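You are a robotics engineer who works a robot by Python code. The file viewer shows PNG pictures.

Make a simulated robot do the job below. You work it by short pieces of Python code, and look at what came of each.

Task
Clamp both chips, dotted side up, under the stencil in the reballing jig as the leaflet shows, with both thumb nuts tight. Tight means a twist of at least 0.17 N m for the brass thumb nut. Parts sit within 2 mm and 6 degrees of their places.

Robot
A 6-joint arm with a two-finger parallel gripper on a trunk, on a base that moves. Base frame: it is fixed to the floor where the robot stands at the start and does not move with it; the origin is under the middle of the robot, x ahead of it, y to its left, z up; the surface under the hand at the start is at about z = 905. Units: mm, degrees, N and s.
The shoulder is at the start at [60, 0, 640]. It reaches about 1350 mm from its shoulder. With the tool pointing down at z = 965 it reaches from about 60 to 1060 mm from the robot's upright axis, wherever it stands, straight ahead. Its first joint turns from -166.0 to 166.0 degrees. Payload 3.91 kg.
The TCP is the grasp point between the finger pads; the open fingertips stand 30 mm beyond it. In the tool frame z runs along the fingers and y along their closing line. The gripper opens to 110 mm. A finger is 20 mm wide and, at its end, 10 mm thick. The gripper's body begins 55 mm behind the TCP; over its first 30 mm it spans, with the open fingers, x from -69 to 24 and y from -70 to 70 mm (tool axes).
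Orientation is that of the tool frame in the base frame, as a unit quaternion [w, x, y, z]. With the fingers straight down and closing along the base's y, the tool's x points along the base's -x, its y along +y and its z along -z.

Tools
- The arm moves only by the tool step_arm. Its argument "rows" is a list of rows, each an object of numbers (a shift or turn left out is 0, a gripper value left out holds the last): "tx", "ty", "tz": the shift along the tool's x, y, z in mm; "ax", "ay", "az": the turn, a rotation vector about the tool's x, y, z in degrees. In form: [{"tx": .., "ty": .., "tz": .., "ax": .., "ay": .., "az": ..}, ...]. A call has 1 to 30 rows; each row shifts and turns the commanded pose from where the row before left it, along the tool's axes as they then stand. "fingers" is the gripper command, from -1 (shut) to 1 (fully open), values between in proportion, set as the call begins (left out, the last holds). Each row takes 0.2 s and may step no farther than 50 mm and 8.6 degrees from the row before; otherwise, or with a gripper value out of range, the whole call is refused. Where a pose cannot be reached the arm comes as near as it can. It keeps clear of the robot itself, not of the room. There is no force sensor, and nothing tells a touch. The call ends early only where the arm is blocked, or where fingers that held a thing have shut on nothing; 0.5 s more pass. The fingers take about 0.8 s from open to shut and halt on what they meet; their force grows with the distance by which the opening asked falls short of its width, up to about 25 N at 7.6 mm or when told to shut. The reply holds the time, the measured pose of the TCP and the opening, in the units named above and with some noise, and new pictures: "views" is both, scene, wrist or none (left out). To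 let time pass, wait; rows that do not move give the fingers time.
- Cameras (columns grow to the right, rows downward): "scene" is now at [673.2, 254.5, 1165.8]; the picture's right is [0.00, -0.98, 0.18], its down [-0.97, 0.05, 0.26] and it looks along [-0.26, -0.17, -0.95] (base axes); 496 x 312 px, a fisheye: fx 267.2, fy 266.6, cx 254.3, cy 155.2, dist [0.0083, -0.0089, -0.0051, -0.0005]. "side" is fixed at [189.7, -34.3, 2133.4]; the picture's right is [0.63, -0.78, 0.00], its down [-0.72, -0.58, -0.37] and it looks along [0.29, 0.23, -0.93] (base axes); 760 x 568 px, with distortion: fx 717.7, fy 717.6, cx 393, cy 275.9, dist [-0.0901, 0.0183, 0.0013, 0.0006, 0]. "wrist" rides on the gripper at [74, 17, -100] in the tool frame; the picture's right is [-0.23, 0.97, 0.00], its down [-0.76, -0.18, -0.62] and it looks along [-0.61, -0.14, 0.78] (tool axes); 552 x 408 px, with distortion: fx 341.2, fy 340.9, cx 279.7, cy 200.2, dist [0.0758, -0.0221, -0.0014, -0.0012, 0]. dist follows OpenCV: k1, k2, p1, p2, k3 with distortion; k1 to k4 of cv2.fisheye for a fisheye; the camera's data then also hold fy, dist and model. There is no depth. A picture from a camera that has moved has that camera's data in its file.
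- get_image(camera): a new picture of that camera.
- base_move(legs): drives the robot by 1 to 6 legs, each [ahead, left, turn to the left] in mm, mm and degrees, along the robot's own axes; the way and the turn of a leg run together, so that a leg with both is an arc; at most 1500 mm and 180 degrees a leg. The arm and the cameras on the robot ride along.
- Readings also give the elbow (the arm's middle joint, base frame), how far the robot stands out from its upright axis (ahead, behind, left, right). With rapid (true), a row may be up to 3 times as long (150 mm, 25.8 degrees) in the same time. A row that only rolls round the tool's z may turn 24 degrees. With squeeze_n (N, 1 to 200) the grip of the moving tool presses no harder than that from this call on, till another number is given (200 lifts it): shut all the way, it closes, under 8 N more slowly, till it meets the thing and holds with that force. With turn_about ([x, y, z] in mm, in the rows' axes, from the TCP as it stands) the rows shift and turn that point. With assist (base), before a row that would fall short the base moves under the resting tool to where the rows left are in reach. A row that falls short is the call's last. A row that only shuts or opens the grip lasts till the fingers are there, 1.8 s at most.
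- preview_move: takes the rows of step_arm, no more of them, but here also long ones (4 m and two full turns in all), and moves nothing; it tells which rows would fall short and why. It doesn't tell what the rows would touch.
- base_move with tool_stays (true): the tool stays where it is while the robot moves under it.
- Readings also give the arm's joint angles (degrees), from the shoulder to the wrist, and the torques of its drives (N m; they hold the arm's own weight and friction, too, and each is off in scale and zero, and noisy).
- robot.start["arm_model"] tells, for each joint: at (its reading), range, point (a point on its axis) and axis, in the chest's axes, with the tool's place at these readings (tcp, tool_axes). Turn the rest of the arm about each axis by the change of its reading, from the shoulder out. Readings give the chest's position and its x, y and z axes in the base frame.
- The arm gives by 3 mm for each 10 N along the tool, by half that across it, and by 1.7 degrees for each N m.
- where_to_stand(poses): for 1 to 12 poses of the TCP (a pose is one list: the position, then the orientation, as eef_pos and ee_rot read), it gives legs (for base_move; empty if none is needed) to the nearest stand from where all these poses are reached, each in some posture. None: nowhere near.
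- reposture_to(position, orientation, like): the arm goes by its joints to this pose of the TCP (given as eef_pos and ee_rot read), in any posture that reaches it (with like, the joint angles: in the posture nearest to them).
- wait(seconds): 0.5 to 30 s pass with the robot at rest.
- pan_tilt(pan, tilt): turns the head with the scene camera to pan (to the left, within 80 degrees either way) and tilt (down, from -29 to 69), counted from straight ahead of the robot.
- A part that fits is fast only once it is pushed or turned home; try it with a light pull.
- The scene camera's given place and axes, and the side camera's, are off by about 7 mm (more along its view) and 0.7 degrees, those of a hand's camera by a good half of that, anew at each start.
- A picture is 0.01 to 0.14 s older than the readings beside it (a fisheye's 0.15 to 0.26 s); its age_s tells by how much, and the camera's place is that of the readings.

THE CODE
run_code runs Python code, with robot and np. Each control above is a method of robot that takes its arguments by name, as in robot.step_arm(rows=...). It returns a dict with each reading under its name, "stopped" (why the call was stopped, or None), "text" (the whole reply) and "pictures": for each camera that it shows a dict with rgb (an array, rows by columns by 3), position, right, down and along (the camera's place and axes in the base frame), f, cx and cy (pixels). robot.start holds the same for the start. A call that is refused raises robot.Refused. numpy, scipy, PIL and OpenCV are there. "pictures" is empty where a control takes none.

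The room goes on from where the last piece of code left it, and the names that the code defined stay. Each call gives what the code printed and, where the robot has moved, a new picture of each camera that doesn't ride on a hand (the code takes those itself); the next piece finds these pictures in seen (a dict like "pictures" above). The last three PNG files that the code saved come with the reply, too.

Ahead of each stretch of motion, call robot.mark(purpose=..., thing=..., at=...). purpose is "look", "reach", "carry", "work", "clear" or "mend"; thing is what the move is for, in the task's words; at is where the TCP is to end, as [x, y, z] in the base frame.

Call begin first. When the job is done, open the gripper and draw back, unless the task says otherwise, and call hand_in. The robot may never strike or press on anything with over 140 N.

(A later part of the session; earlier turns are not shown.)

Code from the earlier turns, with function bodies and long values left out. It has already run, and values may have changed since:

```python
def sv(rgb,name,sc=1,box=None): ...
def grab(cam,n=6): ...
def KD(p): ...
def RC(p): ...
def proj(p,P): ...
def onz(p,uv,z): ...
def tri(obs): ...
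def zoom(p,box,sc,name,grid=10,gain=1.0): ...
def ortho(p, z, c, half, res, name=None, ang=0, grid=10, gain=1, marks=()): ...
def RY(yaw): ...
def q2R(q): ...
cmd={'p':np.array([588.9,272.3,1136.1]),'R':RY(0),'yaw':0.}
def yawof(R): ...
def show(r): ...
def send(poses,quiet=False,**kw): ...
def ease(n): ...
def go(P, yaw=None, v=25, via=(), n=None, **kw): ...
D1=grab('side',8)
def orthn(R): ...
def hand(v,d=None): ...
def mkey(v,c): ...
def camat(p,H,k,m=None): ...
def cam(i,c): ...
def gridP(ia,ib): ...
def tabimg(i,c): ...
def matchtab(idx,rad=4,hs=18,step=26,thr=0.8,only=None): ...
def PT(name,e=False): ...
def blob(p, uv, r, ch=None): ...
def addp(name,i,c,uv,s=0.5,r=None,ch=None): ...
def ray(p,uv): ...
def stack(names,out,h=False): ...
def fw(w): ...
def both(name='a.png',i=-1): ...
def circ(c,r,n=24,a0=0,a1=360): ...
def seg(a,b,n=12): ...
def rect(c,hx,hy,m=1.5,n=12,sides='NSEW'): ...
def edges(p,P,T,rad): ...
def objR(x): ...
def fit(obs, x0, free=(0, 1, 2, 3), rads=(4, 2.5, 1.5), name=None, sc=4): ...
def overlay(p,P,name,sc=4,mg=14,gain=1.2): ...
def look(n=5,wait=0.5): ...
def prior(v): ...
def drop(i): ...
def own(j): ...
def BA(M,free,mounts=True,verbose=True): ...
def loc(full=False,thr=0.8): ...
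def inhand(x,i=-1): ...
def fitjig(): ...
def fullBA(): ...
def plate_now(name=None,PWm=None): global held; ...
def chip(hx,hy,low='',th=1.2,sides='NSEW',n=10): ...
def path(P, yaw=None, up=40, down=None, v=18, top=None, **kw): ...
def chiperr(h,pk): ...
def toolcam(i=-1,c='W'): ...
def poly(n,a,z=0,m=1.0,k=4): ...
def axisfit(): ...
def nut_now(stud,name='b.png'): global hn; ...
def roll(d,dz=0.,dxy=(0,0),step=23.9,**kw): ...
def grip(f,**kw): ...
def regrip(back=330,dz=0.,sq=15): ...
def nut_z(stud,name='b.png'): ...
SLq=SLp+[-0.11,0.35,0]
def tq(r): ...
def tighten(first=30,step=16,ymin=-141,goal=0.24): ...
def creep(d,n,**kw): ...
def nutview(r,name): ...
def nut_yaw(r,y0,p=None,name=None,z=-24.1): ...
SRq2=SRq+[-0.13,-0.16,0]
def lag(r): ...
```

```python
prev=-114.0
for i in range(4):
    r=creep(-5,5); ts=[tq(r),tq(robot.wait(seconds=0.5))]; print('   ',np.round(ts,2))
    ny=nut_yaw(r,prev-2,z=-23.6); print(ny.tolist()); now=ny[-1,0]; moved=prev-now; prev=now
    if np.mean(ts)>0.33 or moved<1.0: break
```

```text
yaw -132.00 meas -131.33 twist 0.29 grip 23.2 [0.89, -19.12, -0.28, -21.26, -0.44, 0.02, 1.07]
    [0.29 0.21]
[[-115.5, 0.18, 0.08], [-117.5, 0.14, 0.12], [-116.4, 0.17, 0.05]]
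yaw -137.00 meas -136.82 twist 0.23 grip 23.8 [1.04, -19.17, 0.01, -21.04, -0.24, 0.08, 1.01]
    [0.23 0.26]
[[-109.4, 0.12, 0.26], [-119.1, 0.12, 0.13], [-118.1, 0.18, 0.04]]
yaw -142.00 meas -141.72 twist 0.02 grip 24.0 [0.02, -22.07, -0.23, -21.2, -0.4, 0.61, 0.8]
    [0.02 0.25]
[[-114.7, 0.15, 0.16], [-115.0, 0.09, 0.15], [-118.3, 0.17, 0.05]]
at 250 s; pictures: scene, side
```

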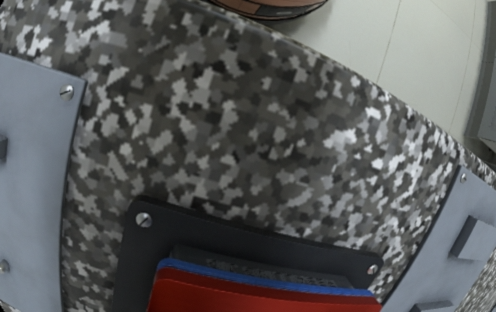

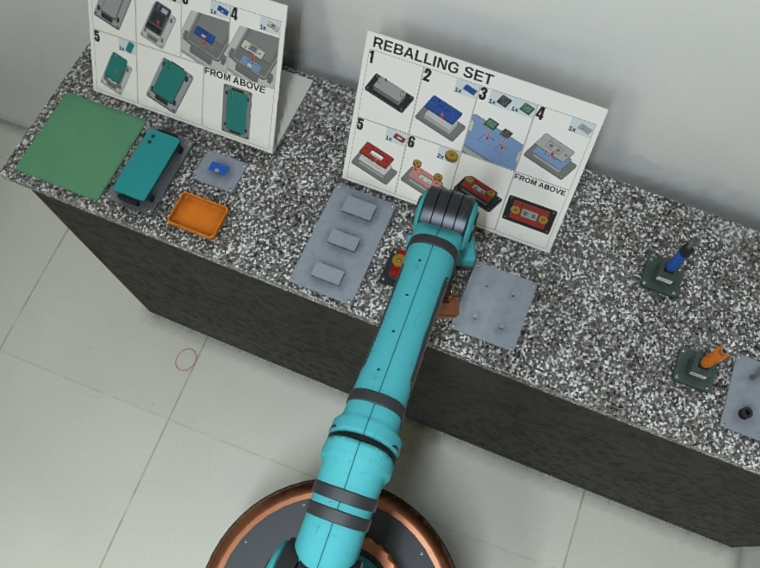

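```python
robot.mark(purpose='clear',thing='second brass thumb nut',at=[float(a) for a in cmd['p']])
r=grip(fw(34)); print(nut_yaw(r,-118,z=-23.6).tolist())
tgt=np.array([585.05,269.75,971.0])
robot.mark(purpose='reach',thing='first brass thumb nut',at=[float(a) for a in tgt])
p0=cmd['p'].copy()
r=go(tgt,-70,n=14,via=[p0+[0,0,22],p0+[0,0,26],p0+[0,0,28],tgt+[0,0,28],tgt+[0,0,26],tgt+[0,0,22]])
look(); cw,cs=loc(); x=nut_z(SLq); print(nut_yaw(r,-78).tolist()); both()
```

```text
[[-119.1, 0.09, 0.14], [-119.4, 0.04, 0.12], [-118.1, 0.17, 0.05]]
t 253.7 pos [584.5, 269.5, 972.2] cmd [585.05 269.75 971.  ] yaw -69.73 zax [ 0.12 -0.22] grip 34.1 stop None
   q [-27.3, -0.7, 0.0, 101.2, -0.2, 79.2, 97.1] tau [-0.47, -21.23, -0.25, -21.35, -0.26, 0.25, 0.82]
t 254.2 pos [584.4, 269.3, 972.3] cmd [585.05 269.75 971.  ] yaw -69.80 zax [ 0.12 -0.23] grip 34.1 stop None
   q [-27.3, -0.7, 0.0, 101.2, -0.2, 79.2, 97.2] tau [-0.55, -21.72, -0.08, -20.97, -0.25, 0.2, 0.74]
n {'W': 219, 'S': 119} med 0.38 pts 0.00 fing [] zt 903.20
S55 [ 1.88 -0.48  5.31  0.48 -0.12  0.12]
55 [584.57 269.54 971.82] -cmd [-0.48 -0.21  0.82] yaw -69.73 zax [ 0.22 -0.07] d [-0.09  0.23 -0.1   0.04 -0.04 -0.  ]
fit [585.13 267.12 947.44 -74.29   0.     0.     0.  ] med px 0.27 n 44
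nut top above stud top 2.54 in hand [-1.57 -0.17 23.07] slip -4.6
[[-74.7, 0.42, 0.29], [-72.8, 0.4, 0.26]]
at 254 s; pictures: scene, side, b.png, a.png
```

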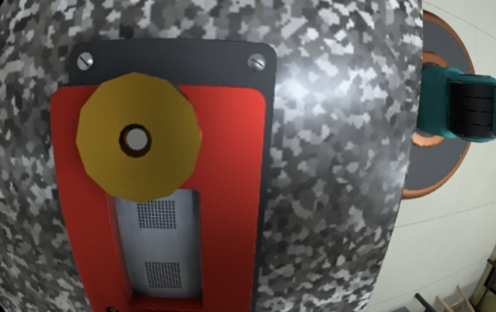

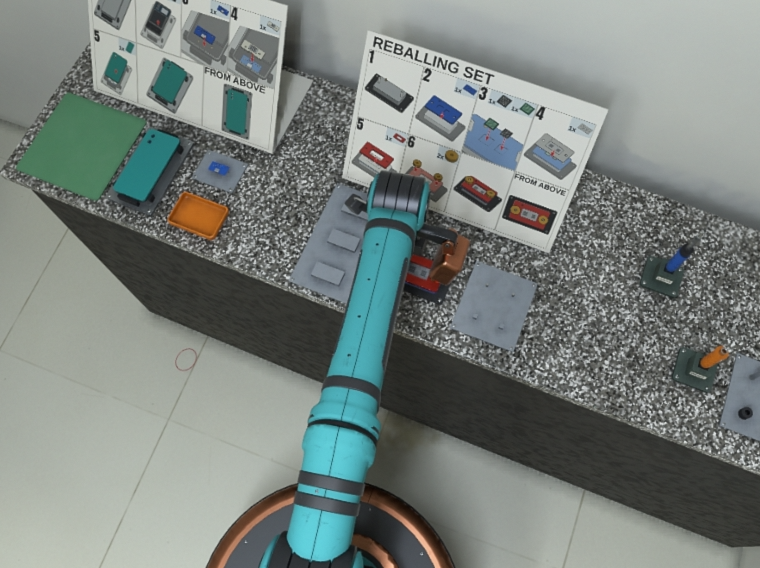

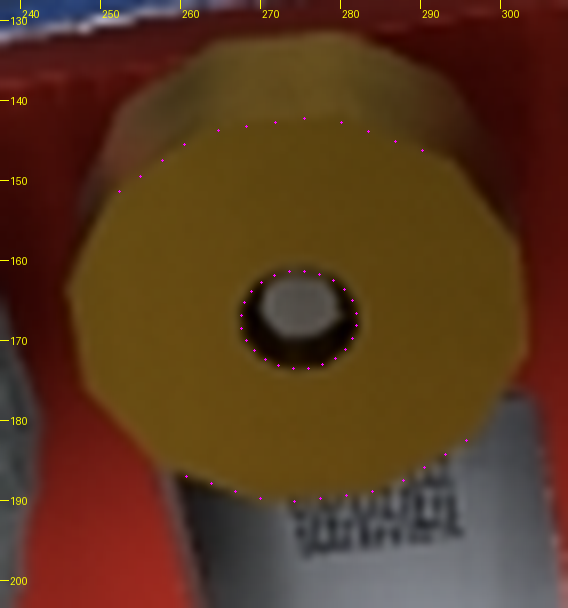

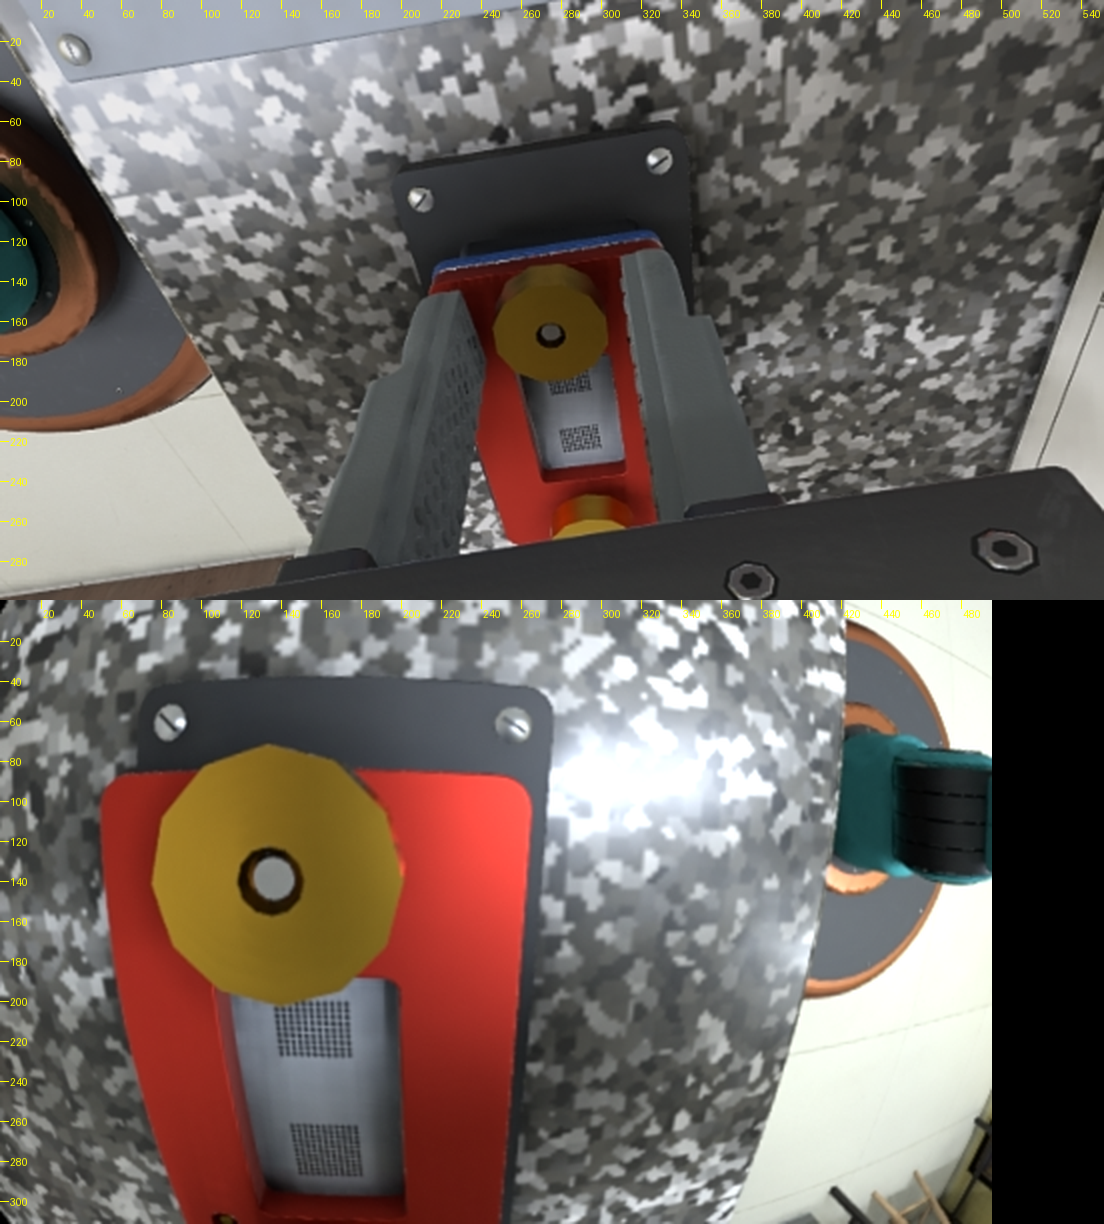

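```python
NF=np.vstack([circ((0,0,0),3.15),poly(12,12.13)])
fit([(cw,NF)],[585.07,267.95,948.65,-77.5],(0,1,3),rads=(2,1.5))
xR=fit([(cs,NF)],[605.2,198.8,948.65,-118],(0,1,2,3))
robot.mark(purpose='work',thing='first brass thumb nut',at=[float(a) for a in cmd['p']])
r=send([(cmd['p']+[0.1,-0.4,0.3],cmd['R'])],fingers=-1,squeeze_n=200)
r=robot.wait(seconds=0.5); print(r['grip_width']); print(nut_yaw(r,-78,z=-23.6).tolist())
prev=-77.5
for i in range(4):
    r=creep(-5,5); ts=[tq(r),tq(robot.wait(seconds=0.5))]; print('   ',np.round(ts,2))
    ny=nut_yaw(r,prev-2,z=-23.6); print(ny.tolist()); now=ny[-1,0]; moved=prev-now; prev=now
    if i>=2 and moved<1.0: break
```

```text
fit [585.07 267.95 948.65 -77.9    0.     0.     0.  ] med px 0.10 n 70
fit [ 605.1   198.81  948.82 -117.27    0.      0.      0.  ] med px 0.11 n 71
t 254.8 pos [584.6, 269.2, 972.2] cmd [585.15 269.35 971.3 ] yaw -69.80 zax [ 0.12 -0.23] grip 23.1 stop None
   q [-27.3, -0.6, 0.0, 101.2, -0.2, 79.2, 97.2] tau [0.9, -19.98, -0.01, -20.9, -0.61, 0.33, 0.77]
23.1
[[-82.9, 0.12, 0.29], [-72.9, 0.46, 0.26]]
yaw -75.00 meas -74.47 twist 0.26 grip 23.0 [1.03, -22.12, 0.24, -22.25, -0.49, -0.09, 1.04]
    [0.26 0.13]
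[[-78.6, 0.12, 0.33], [-77.6, 0.15, 0.11], [-76.5, 0.18, 0.12]]
yaw -80.00 meas -79.13 twist 0.29 grip 23.5 [0.53, -23.7, 0.5, -24.41, -0.54, 0.2, 1.07]
    [0.29 0.31]
[[-77.0, 0.21, 0.2], [-79.0, 0.19, 0.16], [-78.4, 0.12, 0.07]]
yaw -85.00 meas -84.73 twist 0.19 grip 23.4 [-0.67, -21.53, 0.11, -23.88, -0.11, -0.8, 0.97]
    [0.19 0.2 ]
[[-80.4, 0.12, 0.17], [-79.9, 0.15, 0.18], [-80.1, 0.16, 0.06]]
yaw -90.00 meas -89.84 twist 0.04 grip 24.1 [0.2, -22.43, 0.06, -24.16, -0.27, 0.51, 0.82]
    [0.04 0.1 ]
[[-81.0, 0.18, 0.21], [-80.7, 0.19, 0.13], [-79.9, 0.17, 0.07]]
at 263 s; pictures: scene, side
```

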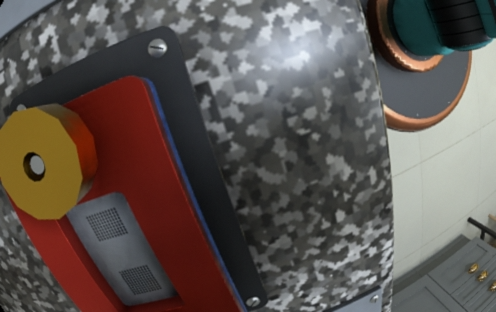

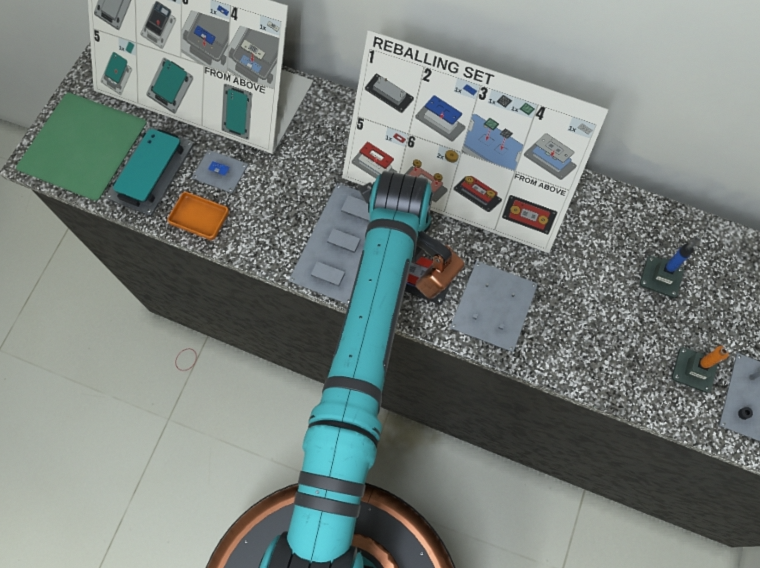

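```python
tgt=cmd['p']+[0,0,110]
robot.mark(purpose='clear',thing='reballing jig',at=[float(a) for a in tgt])
r=grip(fw(45))
r=go(tgt,v=22,fingers=1,quiet=True)
look(); cw,cs=loc(); both()
fit([(cw,NF),(cs,NF)],[585.07,267.95,948.65,-80],(0,1,2,3),rads=(2,1.5))
fit([(cw,NF),(cs,NF)],[605.1,198.8,948.65,-117.5],(0,1,2,3),rads=(2,1.5))
RE=np.vstack([rect((0,0,0),27,46,6,16,'NS'),circ((19,24,0),2.35)])
fit([(cw,RE),(cs,RE)],[595.15,233.2,935.7,16.2],range(6),rads=(2,1.5),name='b.png')
DE=grab('side',5); sv(np.clip(np.abs(DE['rgb']*D1['rgb'].mean()/DE['rgb'].mean()-D1['rgb'])*3,0,255),'c.png',1.5)
```

```text
t 266.3 pos [583.8, 269.6, 1081.1] cmd [ 585.15  269.35 1081.3 ] yaw -90.00 zax [0. 0.] grip 110.1 stop None
   q [-27.2, -0.8, 0.0, 89.8, 0.0, 90.9, 117.1] tau [-0.91, -20.64, -0.11, -21.24, -0.21, 0.2, 0.75]
n {'W': 272, 'S': 389} med 0.47 pts 0.00 fing [] zt 903.20
S56 [ 2.89 -0.13  4.99  0.55 -0.2   0.16]
56 [ 583.78  268.76 1081.87] -cmd [-1.37 -0.59  0.57] yaw -89.77 zax [0.03 0.01] d [-0.38 -0.29  0.37 -0.01 -0.07  0.05]
fit [585.07 268.08 948.84 -80.36   0.     0.     0.  ] med px 0.12 n 130
fit [ 605.13  198.93  948.96 -117.3     0.      0.      0.  ] med px 0.14 n 123
fit [595.27 233.01 935.95  16.24   1.31   0.12   0.  ] med px 0.22 n 94
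at 266 s; pictures: scene, side, a.png, b.png, c.png
```

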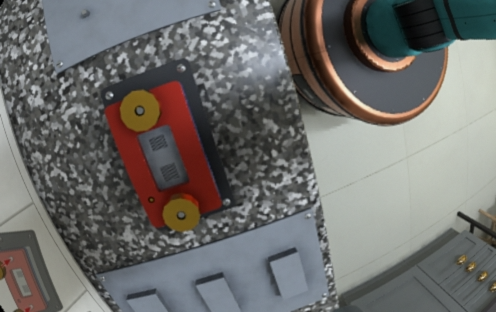

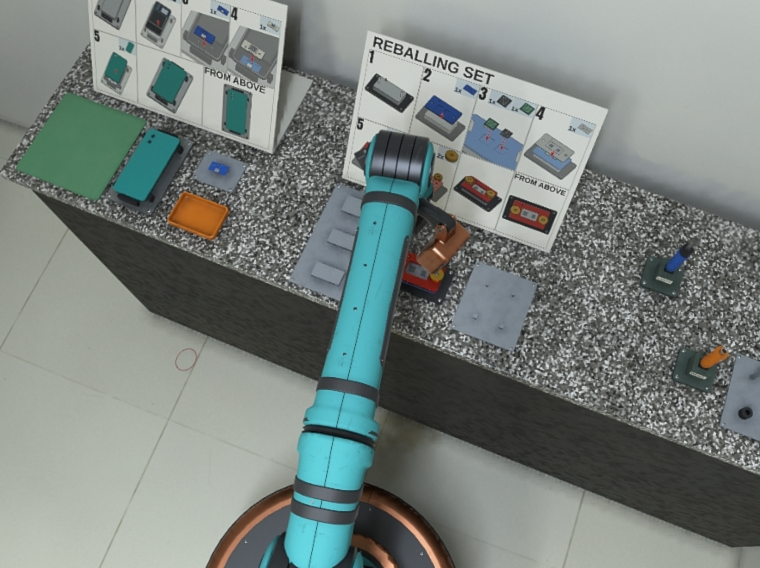

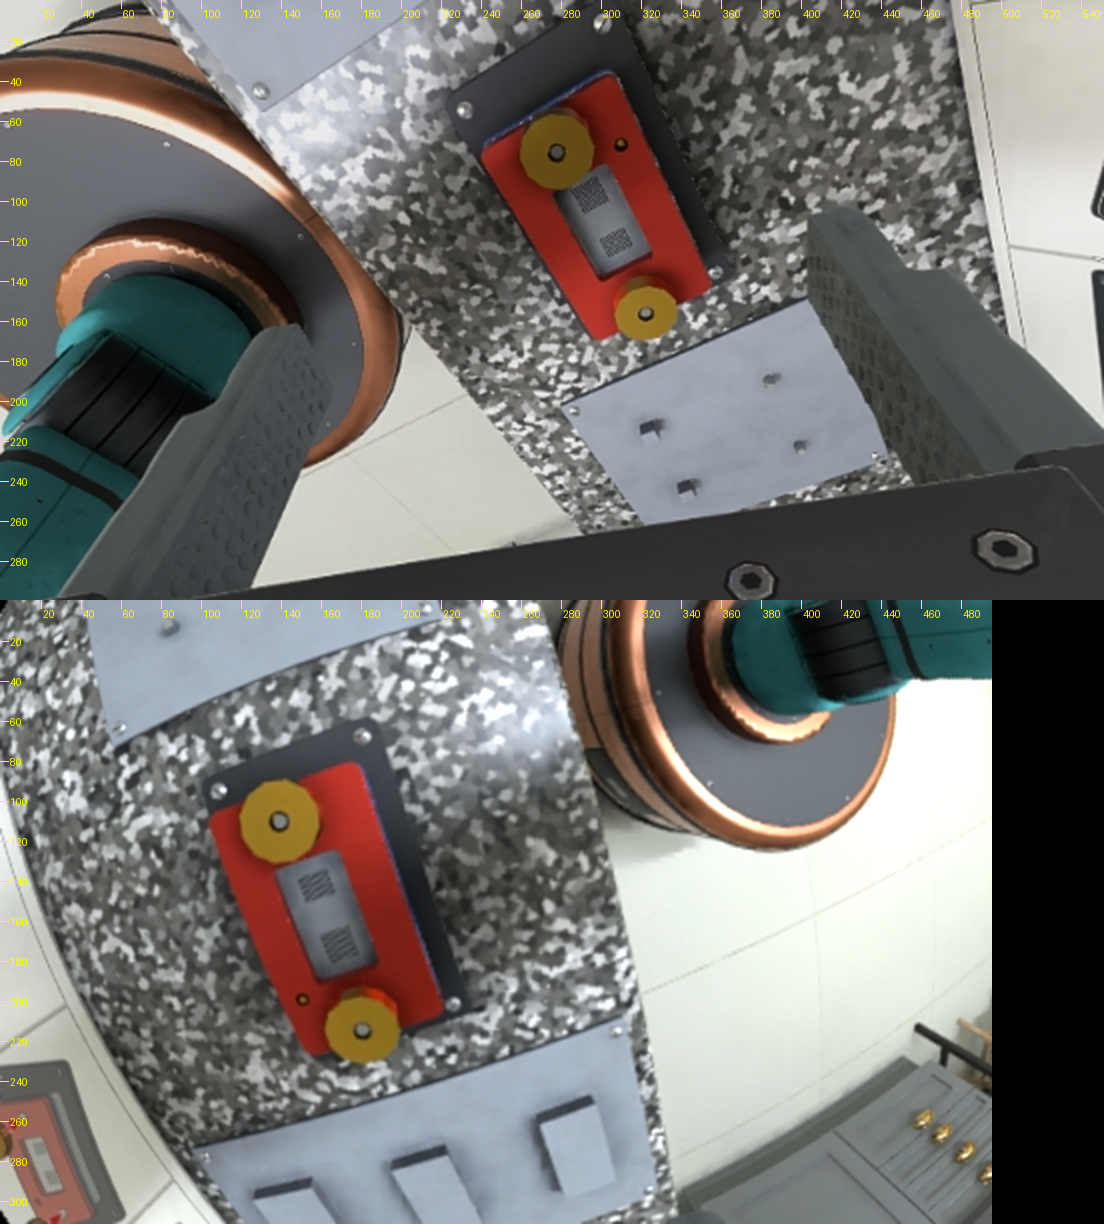

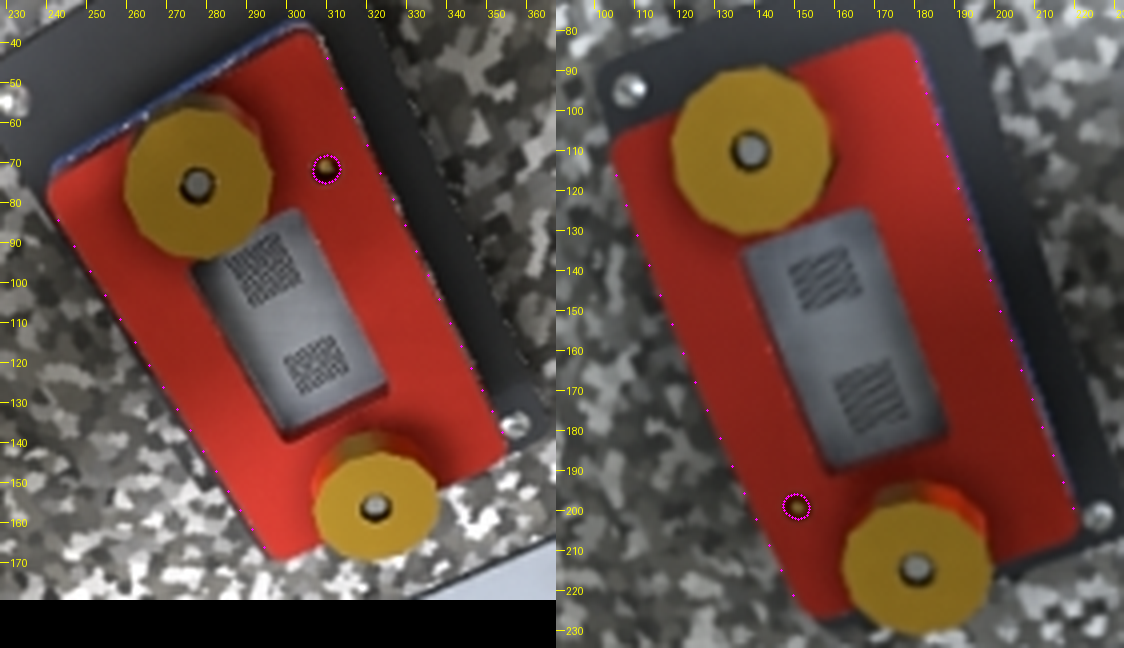

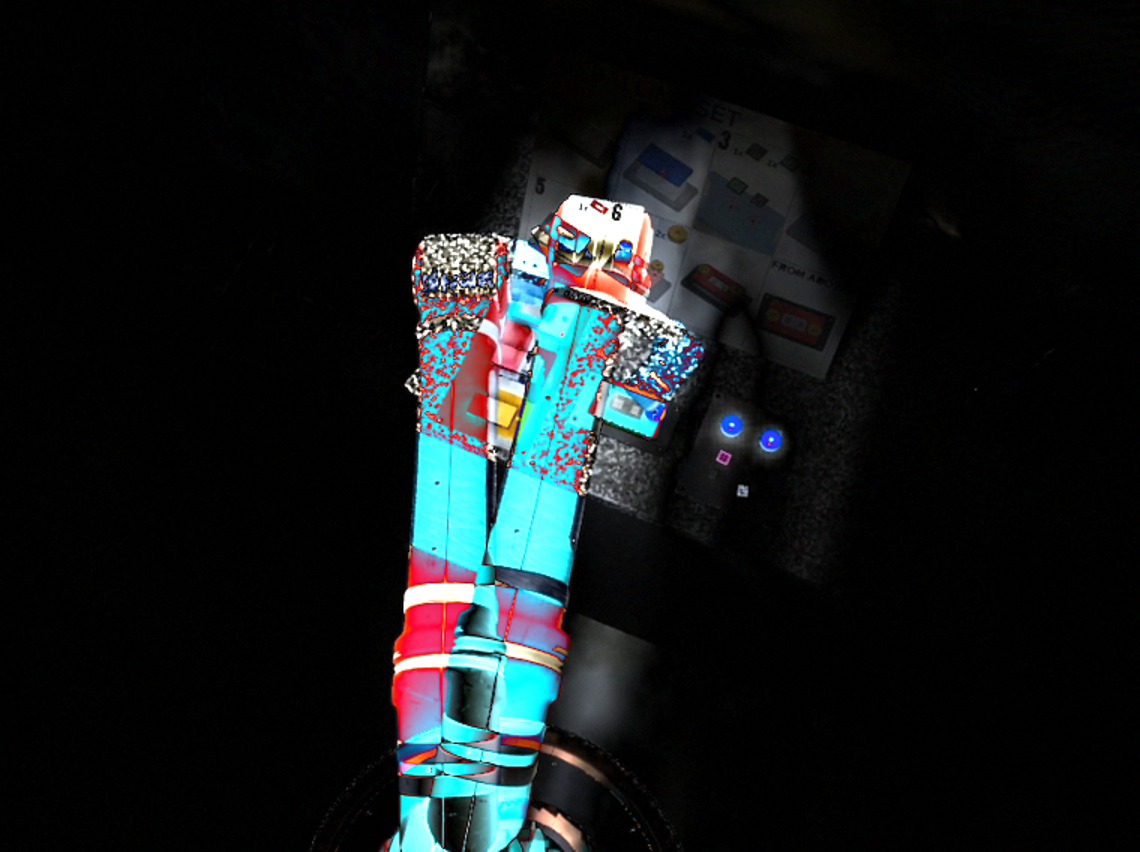

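Request:
hand_in()

```text
Handed in.
```

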